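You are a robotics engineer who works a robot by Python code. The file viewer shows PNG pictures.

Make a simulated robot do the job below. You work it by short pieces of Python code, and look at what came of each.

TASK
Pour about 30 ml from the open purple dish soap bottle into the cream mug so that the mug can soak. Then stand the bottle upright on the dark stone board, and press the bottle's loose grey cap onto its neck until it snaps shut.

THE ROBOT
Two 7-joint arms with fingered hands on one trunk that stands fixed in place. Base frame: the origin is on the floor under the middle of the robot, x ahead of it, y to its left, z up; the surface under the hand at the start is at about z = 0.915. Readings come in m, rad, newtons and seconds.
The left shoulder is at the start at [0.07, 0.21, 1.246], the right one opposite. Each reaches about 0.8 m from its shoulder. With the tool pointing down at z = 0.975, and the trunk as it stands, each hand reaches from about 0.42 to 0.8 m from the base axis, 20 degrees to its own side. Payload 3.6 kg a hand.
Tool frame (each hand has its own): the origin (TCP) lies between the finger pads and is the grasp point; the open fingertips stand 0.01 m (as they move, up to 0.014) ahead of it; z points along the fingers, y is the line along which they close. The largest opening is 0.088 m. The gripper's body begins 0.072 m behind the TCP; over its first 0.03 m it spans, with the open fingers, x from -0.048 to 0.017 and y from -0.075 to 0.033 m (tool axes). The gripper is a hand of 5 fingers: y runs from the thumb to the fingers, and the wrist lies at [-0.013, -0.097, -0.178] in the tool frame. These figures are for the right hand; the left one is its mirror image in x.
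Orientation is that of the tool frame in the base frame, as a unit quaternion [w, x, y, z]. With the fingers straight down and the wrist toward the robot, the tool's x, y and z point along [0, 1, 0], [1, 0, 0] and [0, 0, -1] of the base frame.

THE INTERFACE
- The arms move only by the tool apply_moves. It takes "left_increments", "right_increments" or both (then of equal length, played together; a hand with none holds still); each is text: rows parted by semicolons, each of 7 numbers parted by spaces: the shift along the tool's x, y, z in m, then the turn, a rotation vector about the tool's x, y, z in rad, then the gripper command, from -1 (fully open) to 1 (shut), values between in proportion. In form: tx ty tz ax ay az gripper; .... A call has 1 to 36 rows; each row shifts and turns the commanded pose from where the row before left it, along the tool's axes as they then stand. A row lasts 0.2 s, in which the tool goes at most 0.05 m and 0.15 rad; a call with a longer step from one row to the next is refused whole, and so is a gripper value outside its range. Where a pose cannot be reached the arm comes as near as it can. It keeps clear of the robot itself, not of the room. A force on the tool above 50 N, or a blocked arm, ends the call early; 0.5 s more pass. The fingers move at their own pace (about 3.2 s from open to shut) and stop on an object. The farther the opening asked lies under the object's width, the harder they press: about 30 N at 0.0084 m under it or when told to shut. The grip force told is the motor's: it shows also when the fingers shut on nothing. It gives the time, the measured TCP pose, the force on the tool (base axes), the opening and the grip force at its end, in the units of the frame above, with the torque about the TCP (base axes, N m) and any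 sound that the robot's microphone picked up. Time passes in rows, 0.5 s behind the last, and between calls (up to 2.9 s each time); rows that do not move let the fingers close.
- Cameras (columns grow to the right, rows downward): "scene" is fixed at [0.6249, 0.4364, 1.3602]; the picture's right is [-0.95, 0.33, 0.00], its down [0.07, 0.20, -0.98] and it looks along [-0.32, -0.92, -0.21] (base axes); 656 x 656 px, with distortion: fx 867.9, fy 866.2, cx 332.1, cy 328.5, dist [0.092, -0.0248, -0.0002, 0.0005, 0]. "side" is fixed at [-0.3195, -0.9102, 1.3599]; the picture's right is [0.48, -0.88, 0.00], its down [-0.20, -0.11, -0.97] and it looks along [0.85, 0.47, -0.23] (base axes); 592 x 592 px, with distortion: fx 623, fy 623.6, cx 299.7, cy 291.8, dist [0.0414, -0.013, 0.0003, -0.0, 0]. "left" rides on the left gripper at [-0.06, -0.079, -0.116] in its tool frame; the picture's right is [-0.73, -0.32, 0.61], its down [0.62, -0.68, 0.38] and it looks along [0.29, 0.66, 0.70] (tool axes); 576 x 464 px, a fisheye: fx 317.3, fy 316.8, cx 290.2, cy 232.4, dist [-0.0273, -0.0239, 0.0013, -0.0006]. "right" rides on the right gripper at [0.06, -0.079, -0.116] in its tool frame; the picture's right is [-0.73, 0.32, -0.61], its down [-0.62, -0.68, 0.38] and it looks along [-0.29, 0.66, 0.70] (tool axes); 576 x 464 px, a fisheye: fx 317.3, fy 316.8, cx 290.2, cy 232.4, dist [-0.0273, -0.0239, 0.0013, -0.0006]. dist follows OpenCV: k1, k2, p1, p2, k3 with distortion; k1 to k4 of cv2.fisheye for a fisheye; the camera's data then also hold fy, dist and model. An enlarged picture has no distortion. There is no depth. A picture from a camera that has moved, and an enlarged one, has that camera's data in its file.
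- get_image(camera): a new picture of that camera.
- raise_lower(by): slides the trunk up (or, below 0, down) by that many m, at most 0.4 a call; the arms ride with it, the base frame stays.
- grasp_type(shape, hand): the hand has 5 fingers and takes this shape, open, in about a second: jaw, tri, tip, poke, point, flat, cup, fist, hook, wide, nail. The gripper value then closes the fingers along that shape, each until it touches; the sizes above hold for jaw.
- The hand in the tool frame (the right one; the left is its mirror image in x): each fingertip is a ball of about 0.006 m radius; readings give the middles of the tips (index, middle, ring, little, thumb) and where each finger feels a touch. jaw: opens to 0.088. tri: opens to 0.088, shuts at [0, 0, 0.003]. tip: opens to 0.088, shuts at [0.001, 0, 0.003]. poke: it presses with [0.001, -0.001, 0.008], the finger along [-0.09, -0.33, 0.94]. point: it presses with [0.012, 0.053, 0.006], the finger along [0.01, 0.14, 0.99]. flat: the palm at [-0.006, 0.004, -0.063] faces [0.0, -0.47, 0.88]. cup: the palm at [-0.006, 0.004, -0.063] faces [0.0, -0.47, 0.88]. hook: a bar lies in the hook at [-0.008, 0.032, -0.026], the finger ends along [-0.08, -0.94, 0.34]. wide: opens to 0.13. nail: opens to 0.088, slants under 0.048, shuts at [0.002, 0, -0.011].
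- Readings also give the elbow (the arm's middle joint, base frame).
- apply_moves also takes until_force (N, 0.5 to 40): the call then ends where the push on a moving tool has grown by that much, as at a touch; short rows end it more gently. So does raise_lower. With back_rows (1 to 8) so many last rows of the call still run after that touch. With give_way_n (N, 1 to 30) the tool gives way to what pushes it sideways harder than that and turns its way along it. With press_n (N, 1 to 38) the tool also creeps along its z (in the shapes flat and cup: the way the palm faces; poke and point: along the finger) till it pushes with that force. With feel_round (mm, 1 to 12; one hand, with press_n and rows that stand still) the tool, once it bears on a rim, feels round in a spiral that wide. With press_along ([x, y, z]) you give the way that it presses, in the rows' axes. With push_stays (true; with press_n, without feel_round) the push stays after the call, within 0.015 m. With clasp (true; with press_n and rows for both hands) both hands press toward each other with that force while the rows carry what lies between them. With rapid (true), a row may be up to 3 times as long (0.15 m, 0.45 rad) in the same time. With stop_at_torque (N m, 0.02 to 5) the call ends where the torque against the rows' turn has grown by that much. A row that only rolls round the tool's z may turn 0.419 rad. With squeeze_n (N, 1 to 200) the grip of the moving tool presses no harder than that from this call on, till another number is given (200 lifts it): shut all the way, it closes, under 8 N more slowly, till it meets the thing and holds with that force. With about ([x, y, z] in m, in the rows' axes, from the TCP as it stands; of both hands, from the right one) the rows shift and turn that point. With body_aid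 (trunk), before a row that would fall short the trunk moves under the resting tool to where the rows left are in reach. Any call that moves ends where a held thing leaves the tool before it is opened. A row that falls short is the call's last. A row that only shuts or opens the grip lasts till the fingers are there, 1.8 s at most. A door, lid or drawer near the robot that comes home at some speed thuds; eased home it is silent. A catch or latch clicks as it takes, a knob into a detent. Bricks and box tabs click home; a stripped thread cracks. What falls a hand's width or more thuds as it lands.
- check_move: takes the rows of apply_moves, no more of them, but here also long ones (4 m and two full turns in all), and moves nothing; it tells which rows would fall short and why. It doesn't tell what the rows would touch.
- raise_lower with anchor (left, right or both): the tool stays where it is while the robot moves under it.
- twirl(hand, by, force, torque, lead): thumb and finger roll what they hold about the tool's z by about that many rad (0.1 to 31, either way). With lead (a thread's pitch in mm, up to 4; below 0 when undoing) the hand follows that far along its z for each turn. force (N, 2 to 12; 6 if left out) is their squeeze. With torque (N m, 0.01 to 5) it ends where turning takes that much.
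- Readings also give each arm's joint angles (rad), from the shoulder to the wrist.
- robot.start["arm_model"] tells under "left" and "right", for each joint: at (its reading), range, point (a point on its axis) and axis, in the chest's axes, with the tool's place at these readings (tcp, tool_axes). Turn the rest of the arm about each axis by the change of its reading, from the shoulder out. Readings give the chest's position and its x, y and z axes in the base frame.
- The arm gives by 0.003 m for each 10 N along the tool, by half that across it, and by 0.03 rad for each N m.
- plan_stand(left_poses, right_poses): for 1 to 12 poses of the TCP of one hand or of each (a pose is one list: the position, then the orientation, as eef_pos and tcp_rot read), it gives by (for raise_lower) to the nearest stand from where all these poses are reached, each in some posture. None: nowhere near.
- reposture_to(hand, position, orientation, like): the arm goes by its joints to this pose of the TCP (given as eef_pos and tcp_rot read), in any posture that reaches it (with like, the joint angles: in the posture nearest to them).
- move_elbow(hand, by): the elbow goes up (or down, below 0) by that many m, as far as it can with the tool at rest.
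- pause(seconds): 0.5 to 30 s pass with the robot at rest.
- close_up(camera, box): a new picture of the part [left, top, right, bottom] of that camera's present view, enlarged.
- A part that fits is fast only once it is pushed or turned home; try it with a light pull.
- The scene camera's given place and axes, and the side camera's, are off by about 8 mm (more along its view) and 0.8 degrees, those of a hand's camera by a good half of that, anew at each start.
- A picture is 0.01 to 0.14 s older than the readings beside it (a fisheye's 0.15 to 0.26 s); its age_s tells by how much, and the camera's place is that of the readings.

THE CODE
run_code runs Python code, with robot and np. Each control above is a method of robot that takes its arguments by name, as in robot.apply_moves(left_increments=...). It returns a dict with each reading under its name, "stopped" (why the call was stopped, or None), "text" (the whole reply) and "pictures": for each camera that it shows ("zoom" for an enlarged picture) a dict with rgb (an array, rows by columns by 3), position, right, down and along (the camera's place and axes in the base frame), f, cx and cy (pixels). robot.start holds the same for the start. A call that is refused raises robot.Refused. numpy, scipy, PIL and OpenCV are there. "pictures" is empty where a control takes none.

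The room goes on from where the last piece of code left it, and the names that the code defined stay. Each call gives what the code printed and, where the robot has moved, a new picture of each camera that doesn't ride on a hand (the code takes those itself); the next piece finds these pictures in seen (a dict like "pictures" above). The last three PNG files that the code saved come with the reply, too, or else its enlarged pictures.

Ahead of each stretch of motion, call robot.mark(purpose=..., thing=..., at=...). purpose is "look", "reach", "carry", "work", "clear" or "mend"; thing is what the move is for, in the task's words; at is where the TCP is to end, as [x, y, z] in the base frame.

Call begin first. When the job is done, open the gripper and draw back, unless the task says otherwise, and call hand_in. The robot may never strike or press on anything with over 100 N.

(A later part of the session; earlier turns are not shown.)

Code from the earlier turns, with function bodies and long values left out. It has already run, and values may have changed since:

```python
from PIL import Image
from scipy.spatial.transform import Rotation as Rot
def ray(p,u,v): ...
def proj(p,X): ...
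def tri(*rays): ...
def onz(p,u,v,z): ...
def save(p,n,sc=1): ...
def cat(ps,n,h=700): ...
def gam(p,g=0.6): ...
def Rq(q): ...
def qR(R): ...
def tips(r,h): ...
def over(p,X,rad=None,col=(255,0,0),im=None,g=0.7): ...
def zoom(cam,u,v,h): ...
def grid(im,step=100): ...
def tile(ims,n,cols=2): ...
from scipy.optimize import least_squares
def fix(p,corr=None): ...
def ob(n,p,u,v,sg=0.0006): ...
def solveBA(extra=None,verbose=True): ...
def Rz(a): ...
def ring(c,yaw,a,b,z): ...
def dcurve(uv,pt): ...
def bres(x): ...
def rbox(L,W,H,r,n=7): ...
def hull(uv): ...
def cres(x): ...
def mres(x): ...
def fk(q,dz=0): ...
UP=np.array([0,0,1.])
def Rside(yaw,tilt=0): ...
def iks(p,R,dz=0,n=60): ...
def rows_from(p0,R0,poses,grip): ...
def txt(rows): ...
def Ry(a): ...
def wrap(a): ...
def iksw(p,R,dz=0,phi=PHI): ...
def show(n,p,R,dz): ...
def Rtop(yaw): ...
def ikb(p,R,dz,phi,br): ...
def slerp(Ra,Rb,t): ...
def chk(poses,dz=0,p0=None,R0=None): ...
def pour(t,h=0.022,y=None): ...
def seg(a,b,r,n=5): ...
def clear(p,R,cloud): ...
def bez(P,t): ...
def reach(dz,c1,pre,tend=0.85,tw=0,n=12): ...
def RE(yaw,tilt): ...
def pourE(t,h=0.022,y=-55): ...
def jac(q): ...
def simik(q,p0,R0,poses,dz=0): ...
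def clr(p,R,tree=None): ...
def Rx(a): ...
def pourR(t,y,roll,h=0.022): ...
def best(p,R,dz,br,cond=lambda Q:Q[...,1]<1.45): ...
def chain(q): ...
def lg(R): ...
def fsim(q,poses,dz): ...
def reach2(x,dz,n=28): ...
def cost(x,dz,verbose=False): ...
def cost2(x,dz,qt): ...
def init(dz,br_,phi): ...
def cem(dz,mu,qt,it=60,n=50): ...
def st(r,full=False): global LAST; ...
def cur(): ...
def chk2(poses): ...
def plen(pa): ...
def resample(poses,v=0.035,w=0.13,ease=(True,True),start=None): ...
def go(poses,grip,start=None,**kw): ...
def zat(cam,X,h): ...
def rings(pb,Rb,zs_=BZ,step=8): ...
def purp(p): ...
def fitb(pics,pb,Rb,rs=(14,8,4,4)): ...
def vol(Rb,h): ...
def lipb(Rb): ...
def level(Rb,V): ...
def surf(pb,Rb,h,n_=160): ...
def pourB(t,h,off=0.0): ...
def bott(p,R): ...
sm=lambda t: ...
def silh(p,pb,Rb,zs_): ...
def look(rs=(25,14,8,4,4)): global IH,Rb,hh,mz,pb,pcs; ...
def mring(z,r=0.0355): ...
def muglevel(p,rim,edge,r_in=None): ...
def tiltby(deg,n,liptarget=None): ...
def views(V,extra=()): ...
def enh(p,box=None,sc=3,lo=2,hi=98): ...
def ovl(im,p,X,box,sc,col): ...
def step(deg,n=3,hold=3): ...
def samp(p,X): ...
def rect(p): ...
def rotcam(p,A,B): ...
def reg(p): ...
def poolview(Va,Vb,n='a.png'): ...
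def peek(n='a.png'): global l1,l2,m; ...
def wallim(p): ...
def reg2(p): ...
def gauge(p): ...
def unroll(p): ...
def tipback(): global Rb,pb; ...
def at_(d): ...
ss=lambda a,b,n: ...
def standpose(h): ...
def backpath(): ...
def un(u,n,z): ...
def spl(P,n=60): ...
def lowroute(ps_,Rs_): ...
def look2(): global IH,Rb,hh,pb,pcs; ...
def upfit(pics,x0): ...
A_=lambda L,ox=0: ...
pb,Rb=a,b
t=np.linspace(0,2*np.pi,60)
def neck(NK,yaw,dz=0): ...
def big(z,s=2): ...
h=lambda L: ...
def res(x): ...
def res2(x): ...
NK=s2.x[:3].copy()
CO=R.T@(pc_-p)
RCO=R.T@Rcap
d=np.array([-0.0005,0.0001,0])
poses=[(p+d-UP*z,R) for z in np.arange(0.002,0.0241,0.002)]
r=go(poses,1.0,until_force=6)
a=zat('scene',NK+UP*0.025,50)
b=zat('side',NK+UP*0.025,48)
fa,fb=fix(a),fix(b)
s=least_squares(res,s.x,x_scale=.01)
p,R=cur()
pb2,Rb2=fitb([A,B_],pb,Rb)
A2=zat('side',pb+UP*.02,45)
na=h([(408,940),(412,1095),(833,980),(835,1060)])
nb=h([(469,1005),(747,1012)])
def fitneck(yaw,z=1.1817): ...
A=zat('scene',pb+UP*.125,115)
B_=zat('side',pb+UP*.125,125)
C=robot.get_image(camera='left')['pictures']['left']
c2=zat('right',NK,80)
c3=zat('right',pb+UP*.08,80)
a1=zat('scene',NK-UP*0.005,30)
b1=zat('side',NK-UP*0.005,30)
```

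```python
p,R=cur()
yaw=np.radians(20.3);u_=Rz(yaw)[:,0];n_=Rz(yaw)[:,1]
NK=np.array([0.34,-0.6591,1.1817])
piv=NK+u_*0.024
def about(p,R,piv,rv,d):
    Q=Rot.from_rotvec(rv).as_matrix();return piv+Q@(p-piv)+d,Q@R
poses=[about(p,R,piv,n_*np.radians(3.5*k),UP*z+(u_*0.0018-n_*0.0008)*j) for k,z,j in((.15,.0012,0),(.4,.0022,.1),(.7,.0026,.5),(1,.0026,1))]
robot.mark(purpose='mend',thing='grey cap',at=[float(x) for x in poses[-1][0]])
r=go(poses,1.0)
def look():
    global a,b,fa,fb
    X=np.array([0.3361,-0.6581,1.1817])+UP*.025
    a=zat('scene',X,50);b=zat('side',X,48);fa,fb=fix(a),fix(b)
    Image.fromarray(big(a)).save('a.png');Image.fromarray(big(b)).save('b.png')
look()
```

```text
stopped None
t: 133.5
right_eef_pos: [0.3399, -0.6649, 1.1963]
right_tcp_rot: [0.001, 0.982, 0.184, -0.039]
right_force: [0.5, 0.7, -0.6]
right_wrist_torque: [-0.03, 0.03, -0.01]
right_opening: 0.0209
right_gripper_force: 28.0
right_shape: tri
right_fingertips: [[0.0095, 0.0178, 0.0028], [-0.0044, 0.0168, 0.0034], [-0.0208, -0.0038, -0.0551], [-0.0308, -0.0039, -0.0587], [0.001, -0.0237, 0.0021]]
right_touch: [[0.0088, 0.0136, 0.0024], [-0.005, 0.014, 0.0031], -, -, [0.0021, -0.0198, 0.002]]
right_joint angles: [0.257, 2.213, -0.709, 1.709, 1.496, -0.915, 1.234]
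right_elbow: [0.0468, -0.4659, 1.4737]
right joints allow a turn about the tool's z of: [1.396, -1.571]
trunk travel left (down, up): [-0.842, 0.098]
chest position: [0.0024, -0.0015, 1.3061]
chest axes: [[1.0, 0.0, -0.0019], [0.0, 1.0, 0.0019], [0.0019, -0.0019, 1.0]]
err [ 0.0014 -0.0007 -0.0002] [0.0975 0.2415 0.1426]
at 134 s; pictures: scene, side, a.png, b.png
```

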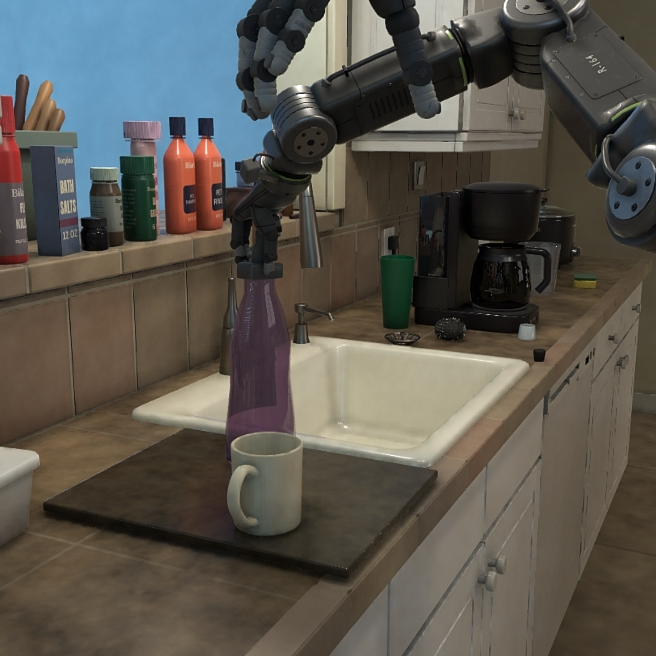

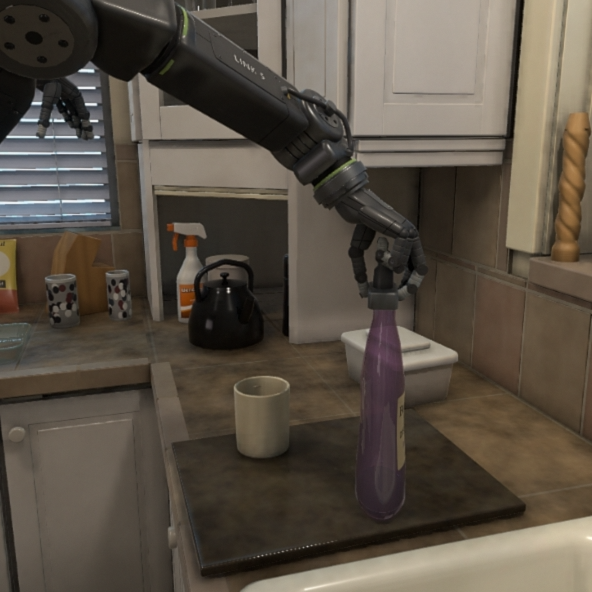

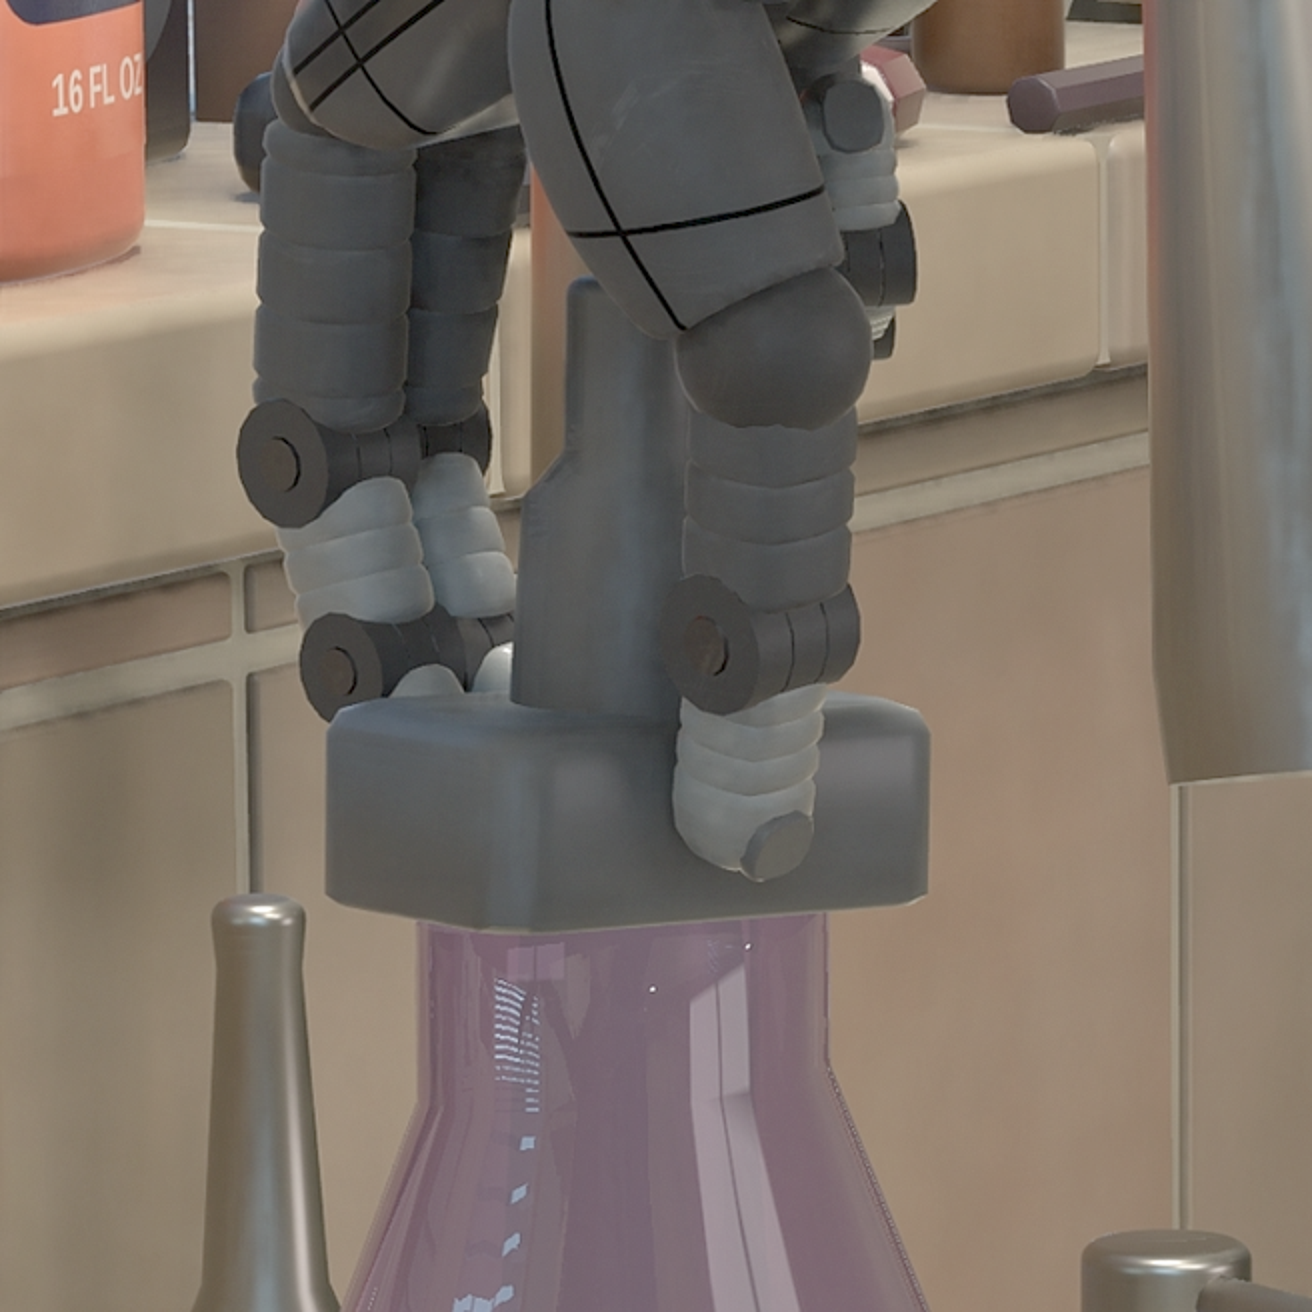

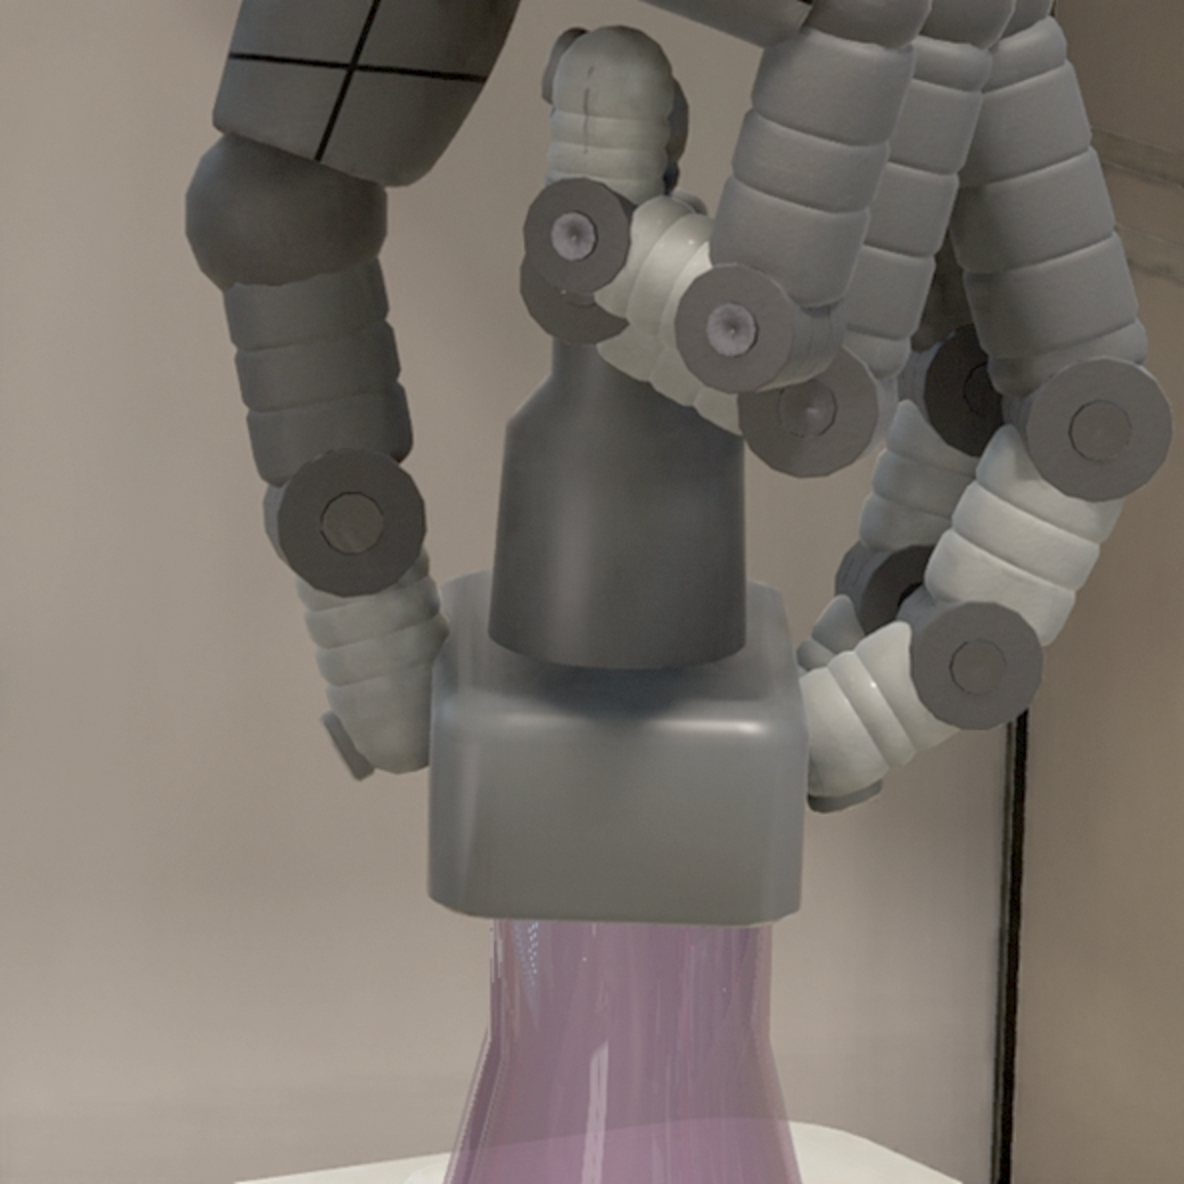

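```python
ca=h([(327,750),(326,885),(360,909),(430,922),(510,933),(620,927),(750,918),(890,906),(930,745),(929,885),(400,696),(870,696),(905,703)])
cb=h([(431,720),(428,885),(480,917),(600,922),(760,925),(802,895),(807,750),(796,650),(445,590),(480,572),(760,582)])
za=h([(511,690),(522,510)]);zb=h([(490,630),(505,440),(746,635),(744,480)])
s=least_squares(res,s.x,x_scale=.01)
print(s.x[:3],np.degrees(s.x[3:6]),s.x[6:],np.abs(s.fun).max(),s.fun.round(1))
print('tilt in cap frame',np.degrees(Rz(np.radians(22)).T@s.x[3:6]))
p,R=cur();print(R.T@(s.x[:3]-p), np.degrees(np.arctan2(R[1,0],R[0,0])))
na=h([(416,935),(417,1090),(828,925),(828,1055)]);nb=h([(493,930),(489,1025),(774,935),(771,1030)])
for y in (20,22,24,26,28):
    n1,f_=fitneck(np.radians(y));print(y,n1,f_.round(1),Rz(np.radians(22)).T@(s.x[:3]-n1))
A=zat('scene',pb+UP*.125,115);B_=zat('side',pb+UP*.125,125)
pb2,Rb2=fitb([A,B_],pb2,Rb2)
print(pb2,Rb2[:,2],np.degrees(np.arctan2(Rb2[1,0],Rb2[0,0])),pb2+Rb2[:,2]*.2512)
c3=zat('right',pb+UP*.08,80)
tile([gam(A,.6),gam(B_,.6),gam(c3,.6)],'a.png',2)
```

```text
[ 0.3392 -0.6593  1.1822] [ 1.0322 -1.7112  3.7514] [0.0531 0.0338 0.0199 0.0037 0.012  0.0106] 1.1923719530939523 [-0.  -0.3 -0.8 -0.4  1.2  0.7 -0.4 -0.4  0.3 -0.2 -0.7 -0.4  0.1 -0.1  0.2 -0.5  0.4  0.1 -0.5  0.5 -0.4  0.  -0.1  0.2 -0.1  1.1 -0.1 -0.3  0.2  0.1  0.3
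  1.2 -0.4  1. ]
tilt in cap frame [ 0.316  -1.9733  3.7514]
[ 0.0025 -0.0053  0.014 ] 21.252672312455054
20 [ 0.3392 -0.6617  1.1817] [ 3.3  2.4  2.6  3.3  0.7 -0.3  0.3  0.4] [0.0009 0.0022 0.0005]
22 [ 0.3392 -0.6616  1.1817] [ 1.7  0.8  0.9  1.6  0.7 -0.2  0.3  0.3] [0.0009 0.0022 0.0005]
24 [ 0.3392 -0.6616  1.1817] [ 0.1 -0.8 -0.7 -0.   1.   0.1  0.5  0.5] [0.0009 0.0022 0.0005]
26 [ 0.3393 -0.6616  1.1817] [-1.5 -2.4 -2.4 -1.7  1.4  0.5  0.8  0.8] [0.0008 0.0021 0.0005]
28 [ 0.3393 -0.6615  1.1817] [-3.1 -4.1 -4.2 -3.5  2.1  1.2  1.4  1.5] [0.0008 0.0021 0.0005]
fit n [104, 112] med px 0.48
[ 0.3408 -0.6609  0.9308] [-0.0076 -0.002   1.    ] 23.353653311418423 [ 0.3389 -0.6614  1.182 ]
at 134 s; pictures: a.png
```

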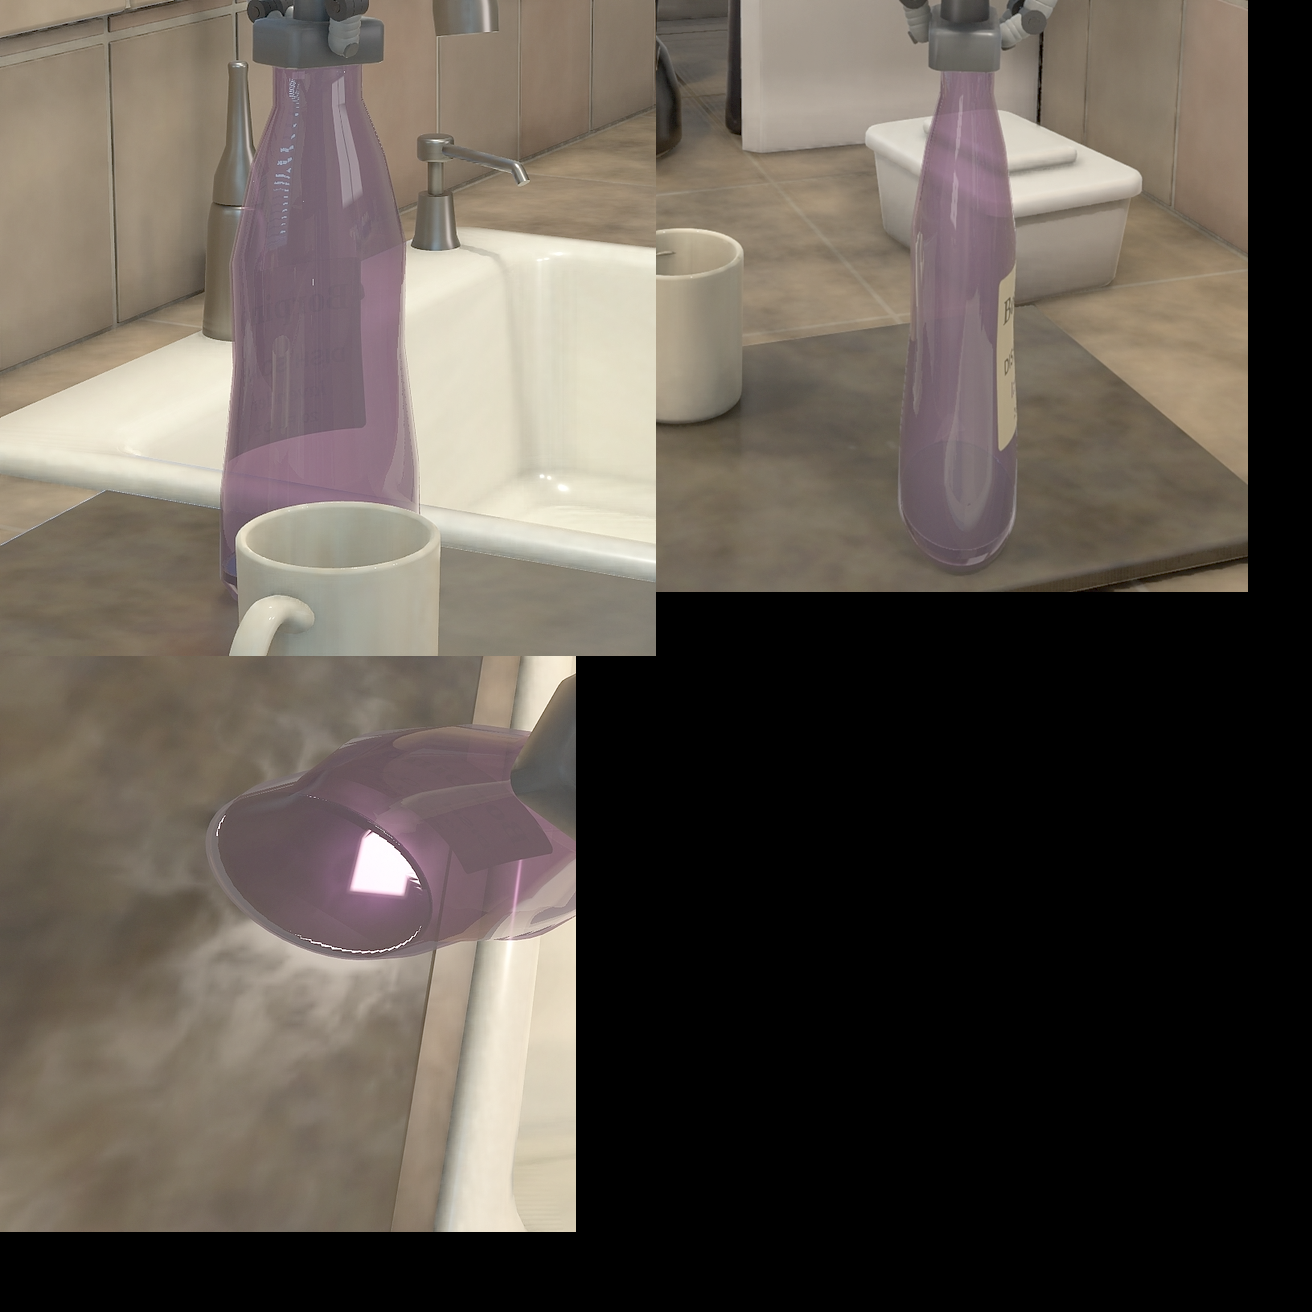

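```python
pb,Rb=pb2,Rb2
NK=np.array([0.3392,-0.6616,1.1817]);yaw=np.radians(23.5);u_=Rz(yaw)[:,0];n_=Rz(yaw)[:,1]
def hold():
    global CO,RCO
    p,R=cur();Rcap=Rot.from_rotvec(s.x[3:6]).as_matrix()@Rz(np.radians(18));CO=R.T@(s.x[:3]-p);RCO=R.T@Rcap
def cp(du,dn,dz,tilt):
    Rg=Rot.from_rotvec(-n_*np.radians(tilt)).as_matrix()@Rz(yaw);Rn=Rg@RCO.T
    return NK+(u_*du+n_*dn+UP*dz)/1000-Rn@CO,Rn
hold();p,R=cur()
g1=cp(-1,0,6,5.5);g2=cp(-1,0,2.5,5.5)
poses=[(p+UP*.003,R),(g1[0]*.6+.4*(p+UP*.006),slerp(R,g1[1],.6)),g1,cp(-1,0,4.7,5.5),cp(-1,0,3.5,5.5),g2]
robot.mark(purpose='mend',thing='grey cap',at=[float(x) for x in g2[0]])
r=go(poses,1.0,until_force=3)
look()
```

```text
stopped None
t: 135.4
right_eef_pos: [0.3374, -0.6686, 1.1975]
right_tcp_rot: [-0.001, 0.98, 0.198, -0.008]
right_force: [0.0, -0.1, -1.3]
right_wrist_torque: [0.0, 0.0, -0.02]
right_opening: 0.0212
right_gripper_force: 28.3
right_shape: tri
right_fingertips: [[0.0095, 0.0178, 0.0028], [-0.0044, 0.0168, 0.0034], [-0.0208, -0.0038, -0.0551], [-0.0308, -0.0039, -0.0587], [0.0016, -0.0232, 0.0019]]
right_touch: [[0.0088, 0.0141, 0.0029], [-0.0045, 0.0137, 0.0033], -, -, [0.002, -0.02, 0.0024]]
right_joint angles: [0.332, 2.211, -0.771, 1.714, 1.51, -0.852, 1.196]
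right_elbow: [0.0379, -0.4685, 1.4686]
right joints allow a turn about the tool's z of: [1.571, -1.571]
trunk travel left (down, up): [-0.842, 0.098]
chest position: [0.0021, -0.0015, 1.3061]
chest axes: [[1.0, 0.0, -0.0017], [0.0, 1.0, 0.0019], [0.0017, -0.0019, 1.0]]
err [-0.0009 -0.0007 -0.0007] [-0.0581 -0.0201 -0.1179]
at 135 s; pictures: scene, side, a.png, b.png
```

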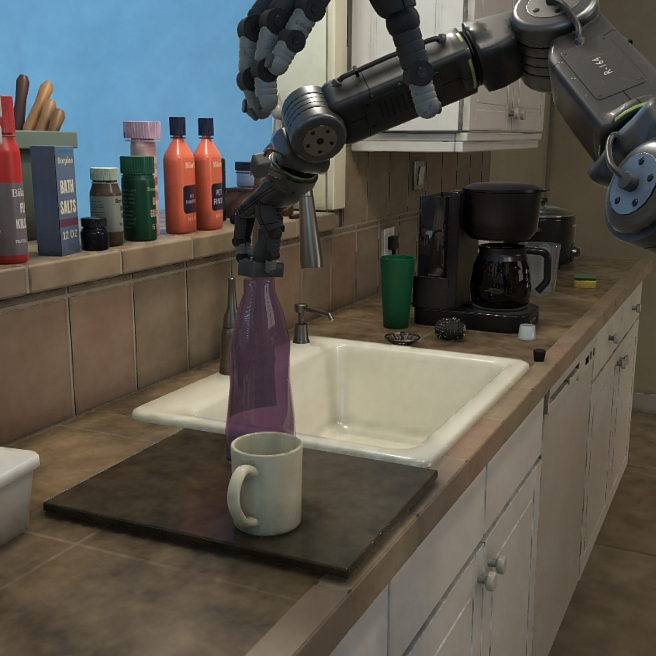

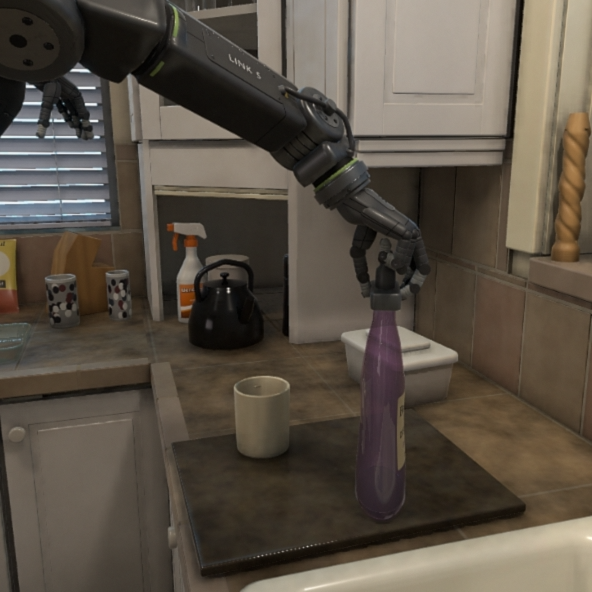

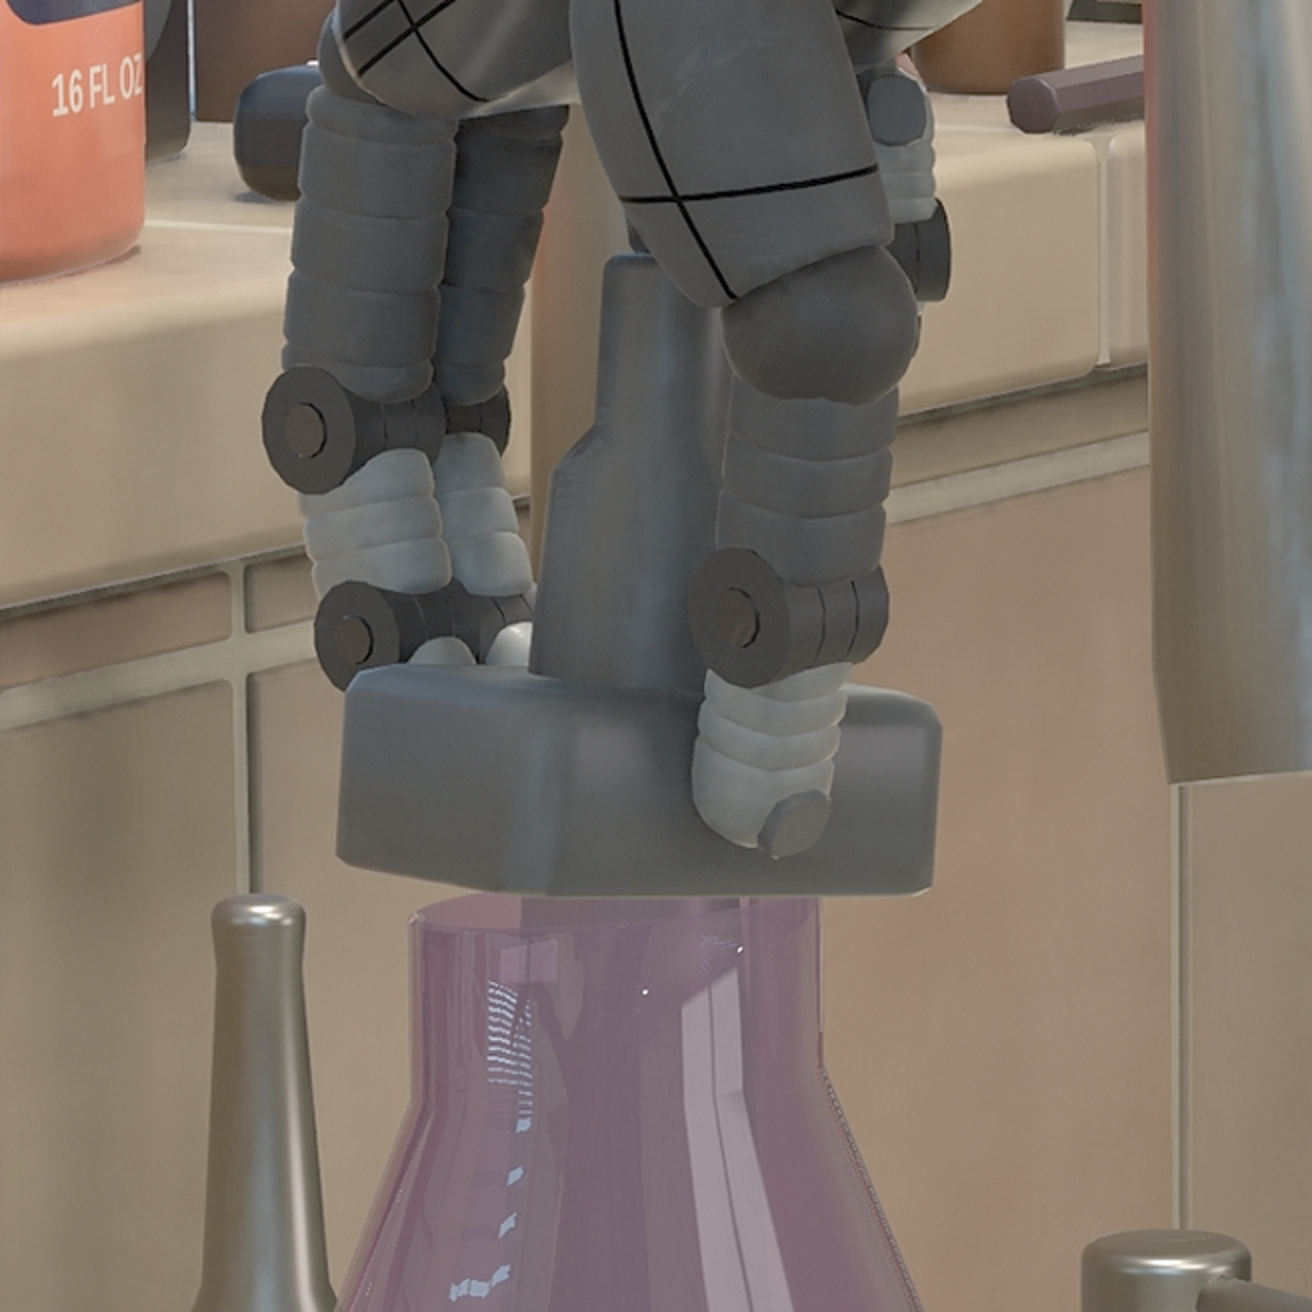

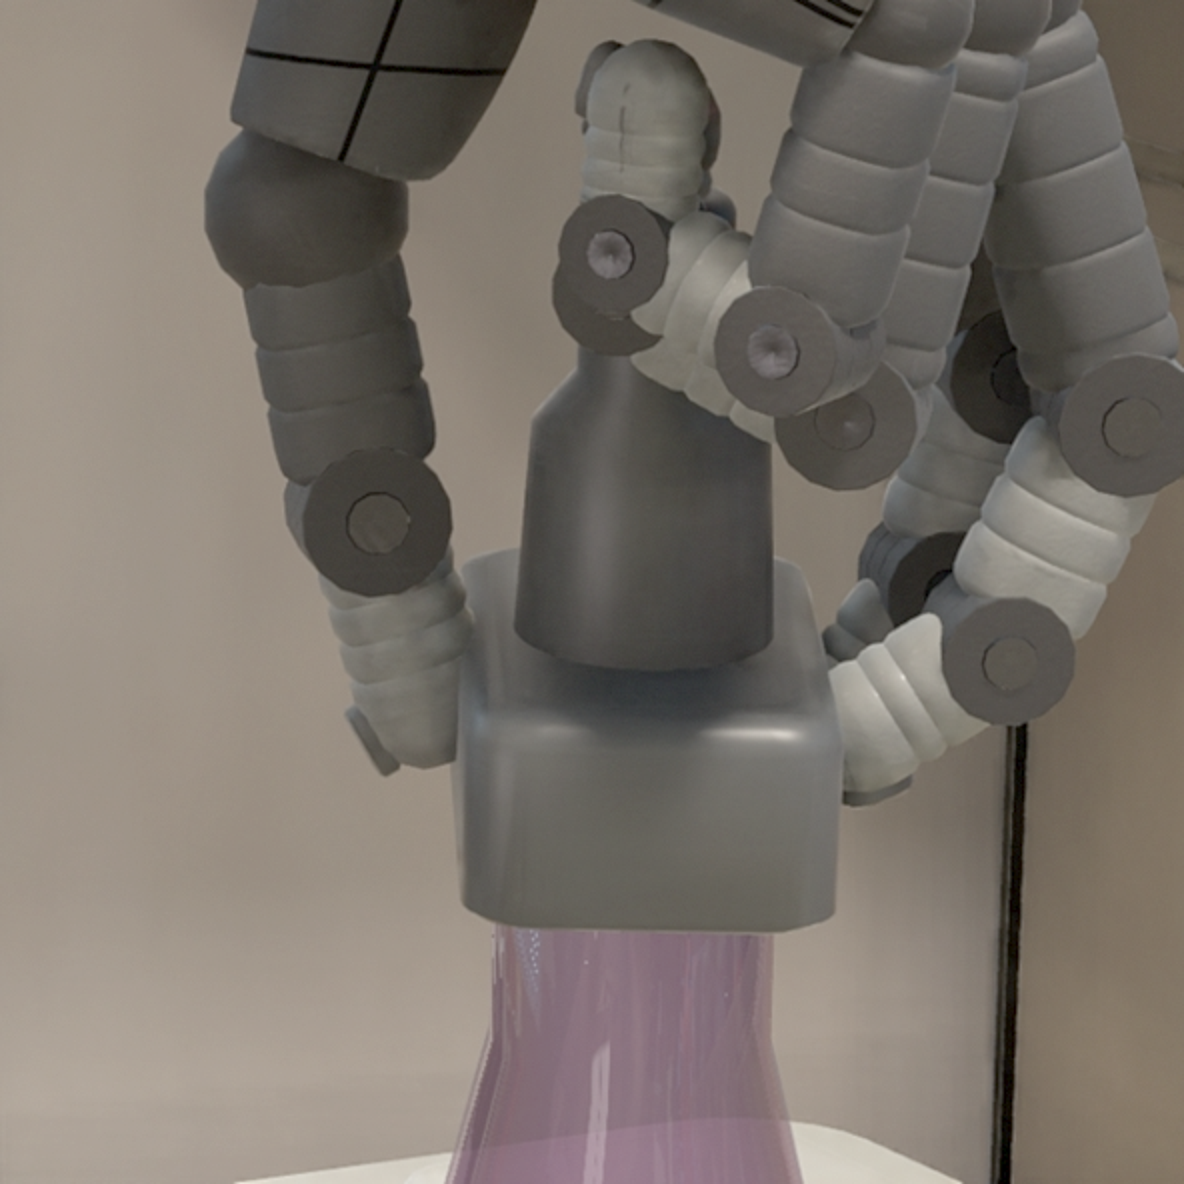

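```python
def meas(CA,CB,ZA,ZB_,NA,NB,ys=(22,23,24,25)):
    global ca,cb,za,zb,na,nb,s,n1
    ca,cb,za,zb,na,nb=map(h,(CA,CB,ZA,ZB_,NA,NB))
    s=least_squares(res,s.x,x_scale=.01)
    print(s.x[:3],s.x[6:],np.abs(s.fun).max().round(1),'tilt/yaw',np.degrees(Rz(yaw).T@s.x[3:6])+[0,0,18])
    for y in ys:
        n1,f_=fitneck(np.radians(y));print(y,n1,f_.round(1),(Rz(yaw).T@(s.x[:3]-n1)*1000).round(2))
meas([(344,715),(337,845),(370,870),(440,885),(520,894),(620,896),(750,897),(900,896),(942,740),(934,875),(420,665),(500,666),(870,686),(910,694)],
[(452,790),(461,890),(510,923),(640,929),(790,932),(837,895),(842,760),(822,645),(808,585),(500,551),(785,558)],
[(529,660),(550,490)],[(516,620),(530,440),(773,630),(771,480)],
[(409,935),(411,1090),(821,910),(821,1055)],[(493,935),(489,1025),(775,940),(772,1030)])
```

```text
[ 0.3377 -0.6623  1.1838] [0.0525 0.0336 0.0198 0.003  0.012  0.0105] 1.4 tilt/yaw [ 0.1035 -5.5842 23.9783]
22 [ 0.34   -0.6614  1.1817] [ 1.6  1.2  1.1  1.9  0.4 -0.6 -0.1  0. ] [-2.49  0.12  2.15]
23 [ 0.34   -0.6614  1.1817] [ 0.9  0.4  0.3  1.   0.5 -0.5 -0.   0.1] [-2.49  0.1   2.15]
24 [ 0.34   -0.6614  1.1817] [ 0.  -0.4 -0.6  0.2  0.7 -0.3  0.1  0.3] [-2.5   0.09  2.15]
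25 [ 0.34   -0.6614  1.1817] [-0.7 -1.2 -1.4 -0.6  0.9 -0.1  0.3  0.4] [-2.51  0.08  2.15]
at 135 s; pictures: none, as the robot has not moved
```

```python
NK=np.array([0.34,-0.6614,1.1817]);yaw=np.radians(23.9);u_=Rz(yaw)[:,0];n_=Rz(yaw)[:,1]
hold();p,R=cur()
rel=lambda du,dn,dz:(p+(u_*du+n_*dn+UP*dz)/1000,R)
poses=[rel(0.2,0,-1.2),rel(.5,0,-2.4),rel(1.1,0,-3.2),rel(2,0,-3.4),rel(2.9,0,-3.5)]
robot.mark(purpose='work',thing='grey cap',at=[float(x) for x in poses[-1][0]])
r=go(poses,1.0,until_force=3)
look()
```

```text
stopped None
t: 136.9
right_eef_pos: [0.3399, -0.6669, 1.1952]
right_tcp_rot: [-0.001, 0.98, 0.198, -0.008]
right_force: [-0.4, 0.3, -0.1]
right_wrist_torque: [-0.01, 0.01, -0.01]
right_opening: 0.0212
right_gripper_force: 27.9
right_shape: tri
right_fingertips: [[0.0095, 0.0178, 0.0028], [-0.0044, 0.0168, 0.0034], [-0.0208, -0.0038, -0.0551], [-0.0308, -0.0039, -0.0587], [0.0016, -0.0232, 0.0019]]
right_touch: [[0.0089, 0.0143, 0.0031], [-0.0047, 0.014, 0.0031], -, -, [0.0022, -0.0203, 0.0021]]
right_joint angles: [0.323, 2.204, -0.766, 1.716, 1.499, -0.85, 1.21]
right_elbow: [0.0385, -0.4687, 1.4696]
right joints allow a turn about the tool's z of: [1.571, -1.571]
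trunk travel left (down, up): [-0.842, 0.098]
chest position: [0.0021, -0.0015, 1.3061]
chest axes: [[1.0, 0.0, -0.0017], [0.0, 1.0, 0.0019], [0.0017, -0.0019, 1.0]]
err [-0.0002  0.0005  0.0012] [0. 0. 0.]
at 137 s; pictures: scene, side, a.png, b.png
```

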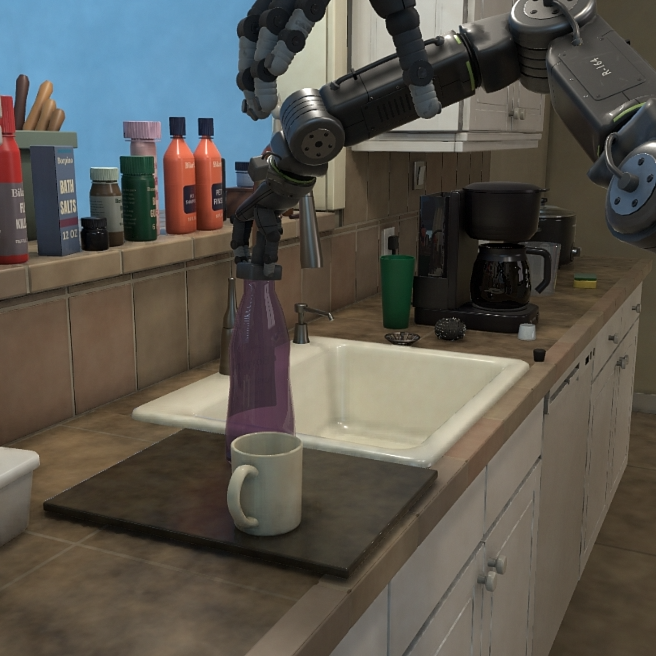

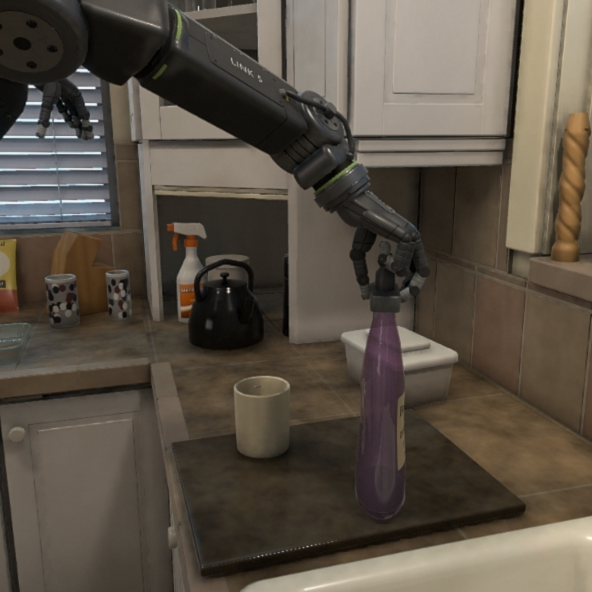

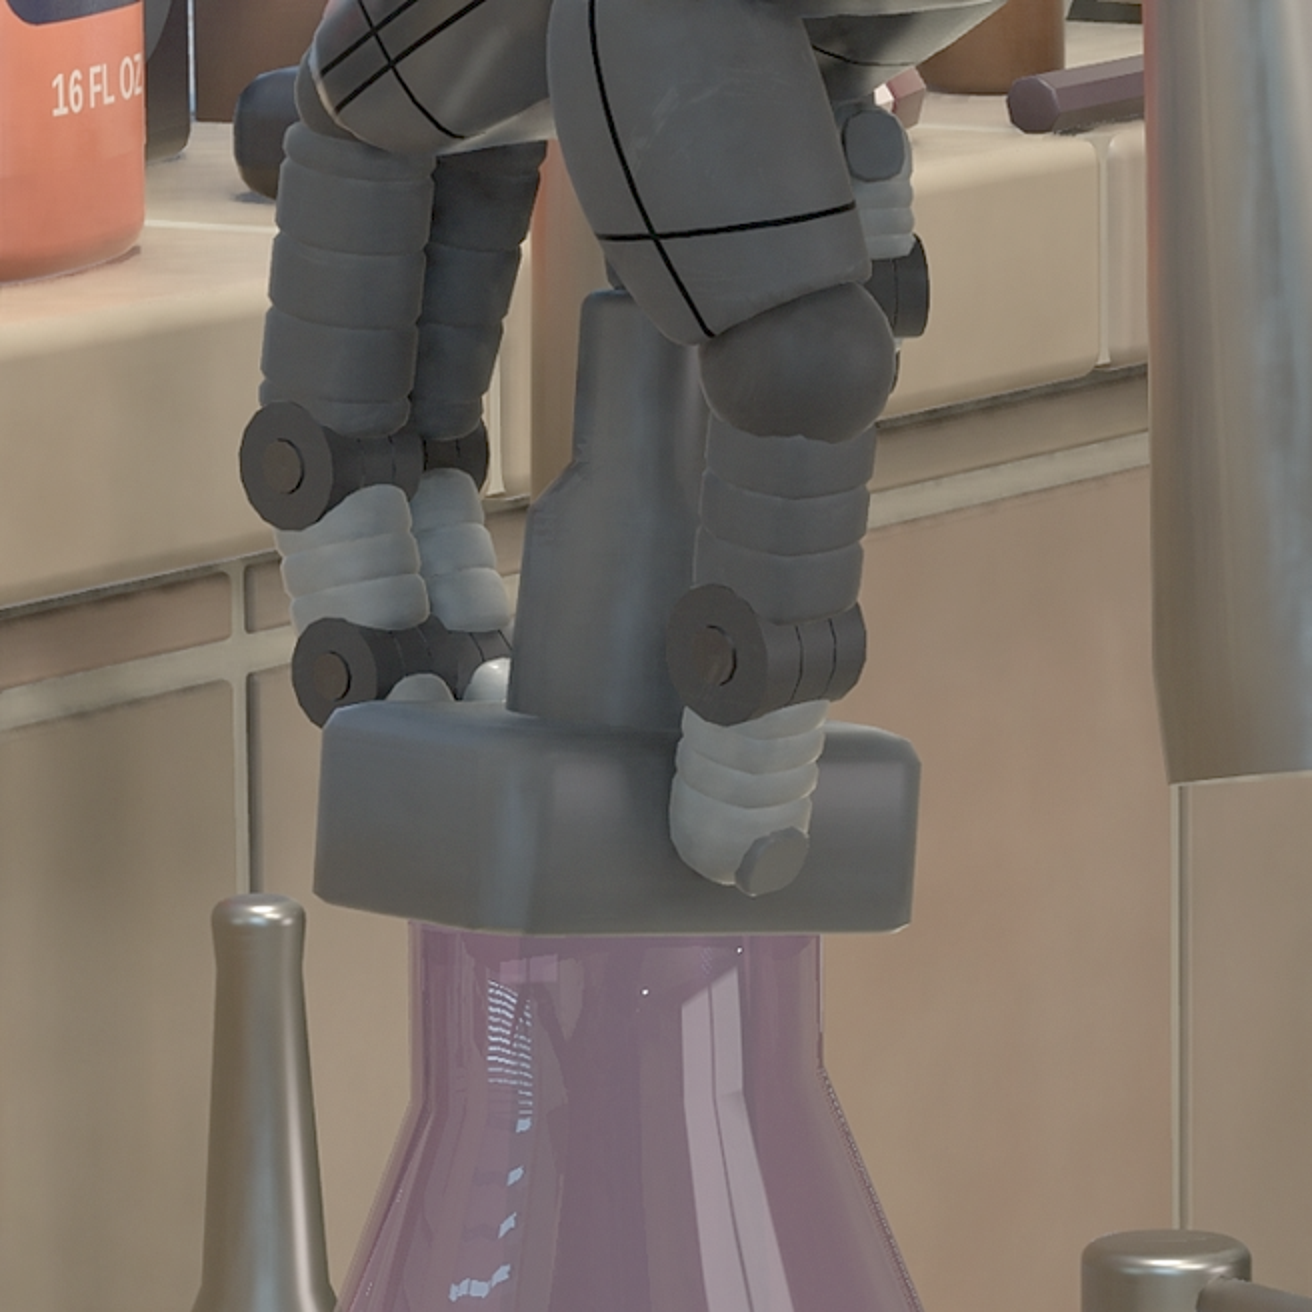

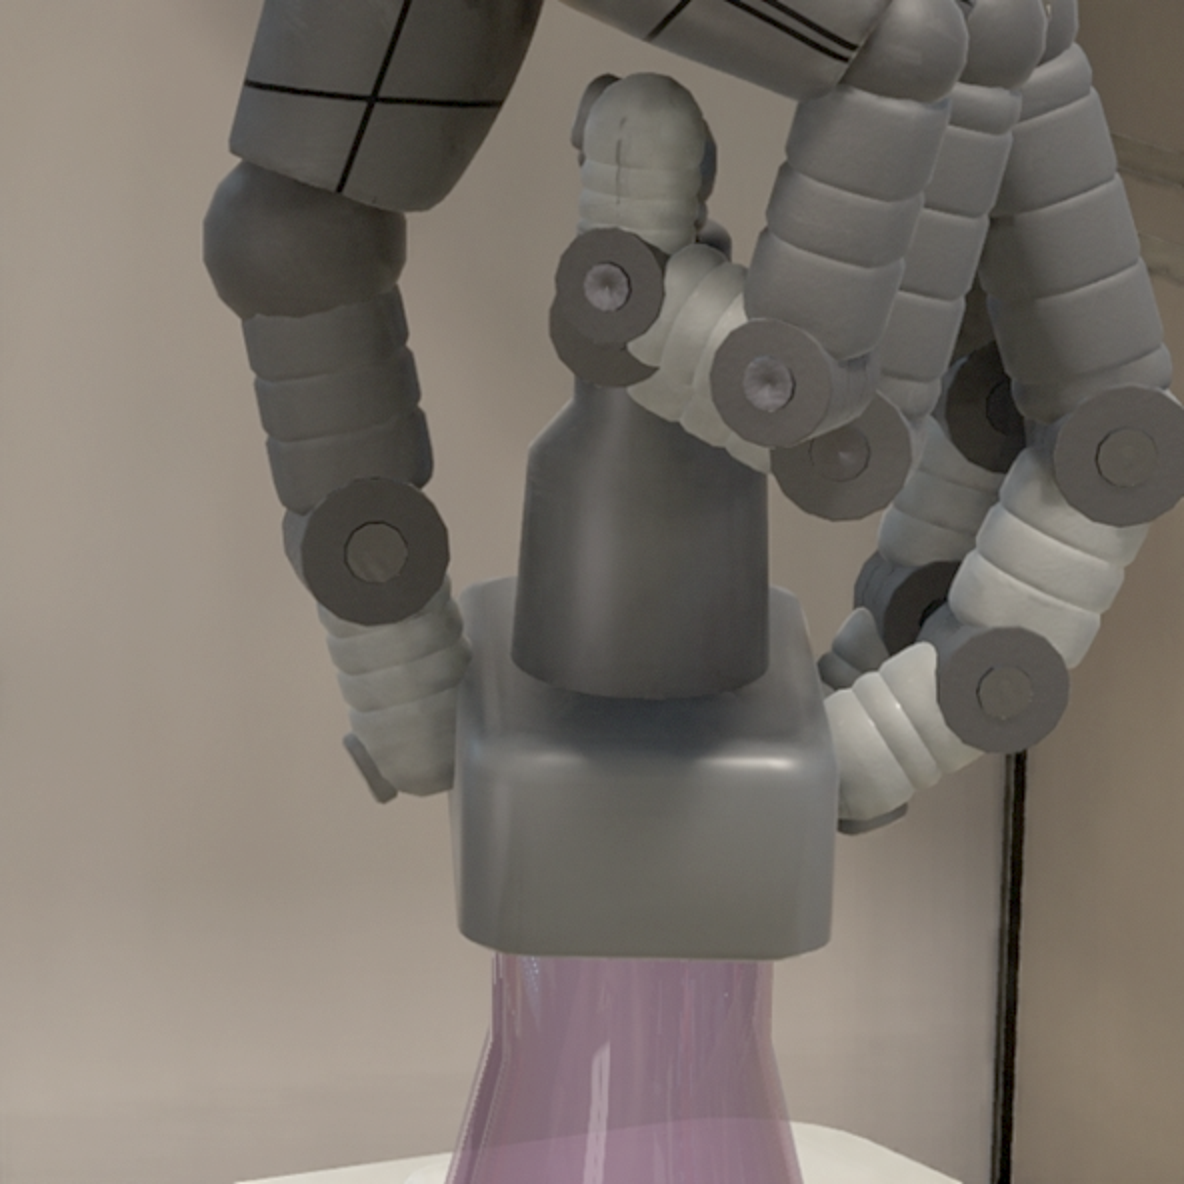

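```python
p,R=cur()
cen=NK+(u_*.15+n_*.4-UP*1.3)/1000
def rel2(du,dn,dz,ang): return about(p,R,cen,n_*np.radians(ang),(u_*du+n_*dn+UP*dz)/1000)
poses=[rel2(.6,-.3,-.4,0),rel2(.8,-.3,-1.5,0),rel2(.8,-.3,-2.8,.3),rel2(.5,-.3,-4,1.5),rel2(0,-.3,-5.3,3),rel2(-.4,-.2,-6.7,4.4),rel2(-.6,-.2,-8,5.3)]
robot.mark(purpose='work',thing='grey cap',at=[float(x) for x in poses[-1][0]])
r=go(poses,1.0,until_force=3)
look()
```

```text
stopped None
t: 138.8
right_eef_pos: [0.3415, -0.666, 1.1859]
right_tcp_rot: [0.01, 0.979, 0.196, -0.053]
right_force: [-0.1, -0.1, -0.2]
right_wrist_torque: [0.01, -0.01, 0.01]
right_opening: 0.0212
right_gripper_force: 27.7
right_shape: tri
right_fingertips: [[0.0095, 0.0178, 0.0028], [-0.0044, 0.0168, 0.0034], [-0.0208, -0.0038, -0.0551], [-0.0308, -0.0039, -0.0587], [0.0016, -0.0232, 0.0019]]
right_touch: [[0.009, 0.0144, 0.0029], [-0.005, 0.0141, 0.0035], -, -, [0.0024, -0.0195, 0.0026]]
right_joint angles: [0.237, 2.19, -0.702, 1.705, 1.456, -0.915, 1.227]
right_elbow: [0.0496, -0.4702, 1.4706]
right joints allow a turn about the tool's z of: [1.571, -1.571]
trunk travel left (down, up): [-0.842, 0.098]
chest position: [0.0022, -0.0015, 1.3061]
chest axes: [[1.0, 0.0, -0.0017], [0.0, 1.0, 0.0019], [0.0017, -0.0019, 1.0]]
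err [ 0.0008  0.0008 -0.0015] [-0.12   -0.0408 -0.1811]
at 139 s; pictures: scene, side, a.png, b.png
```

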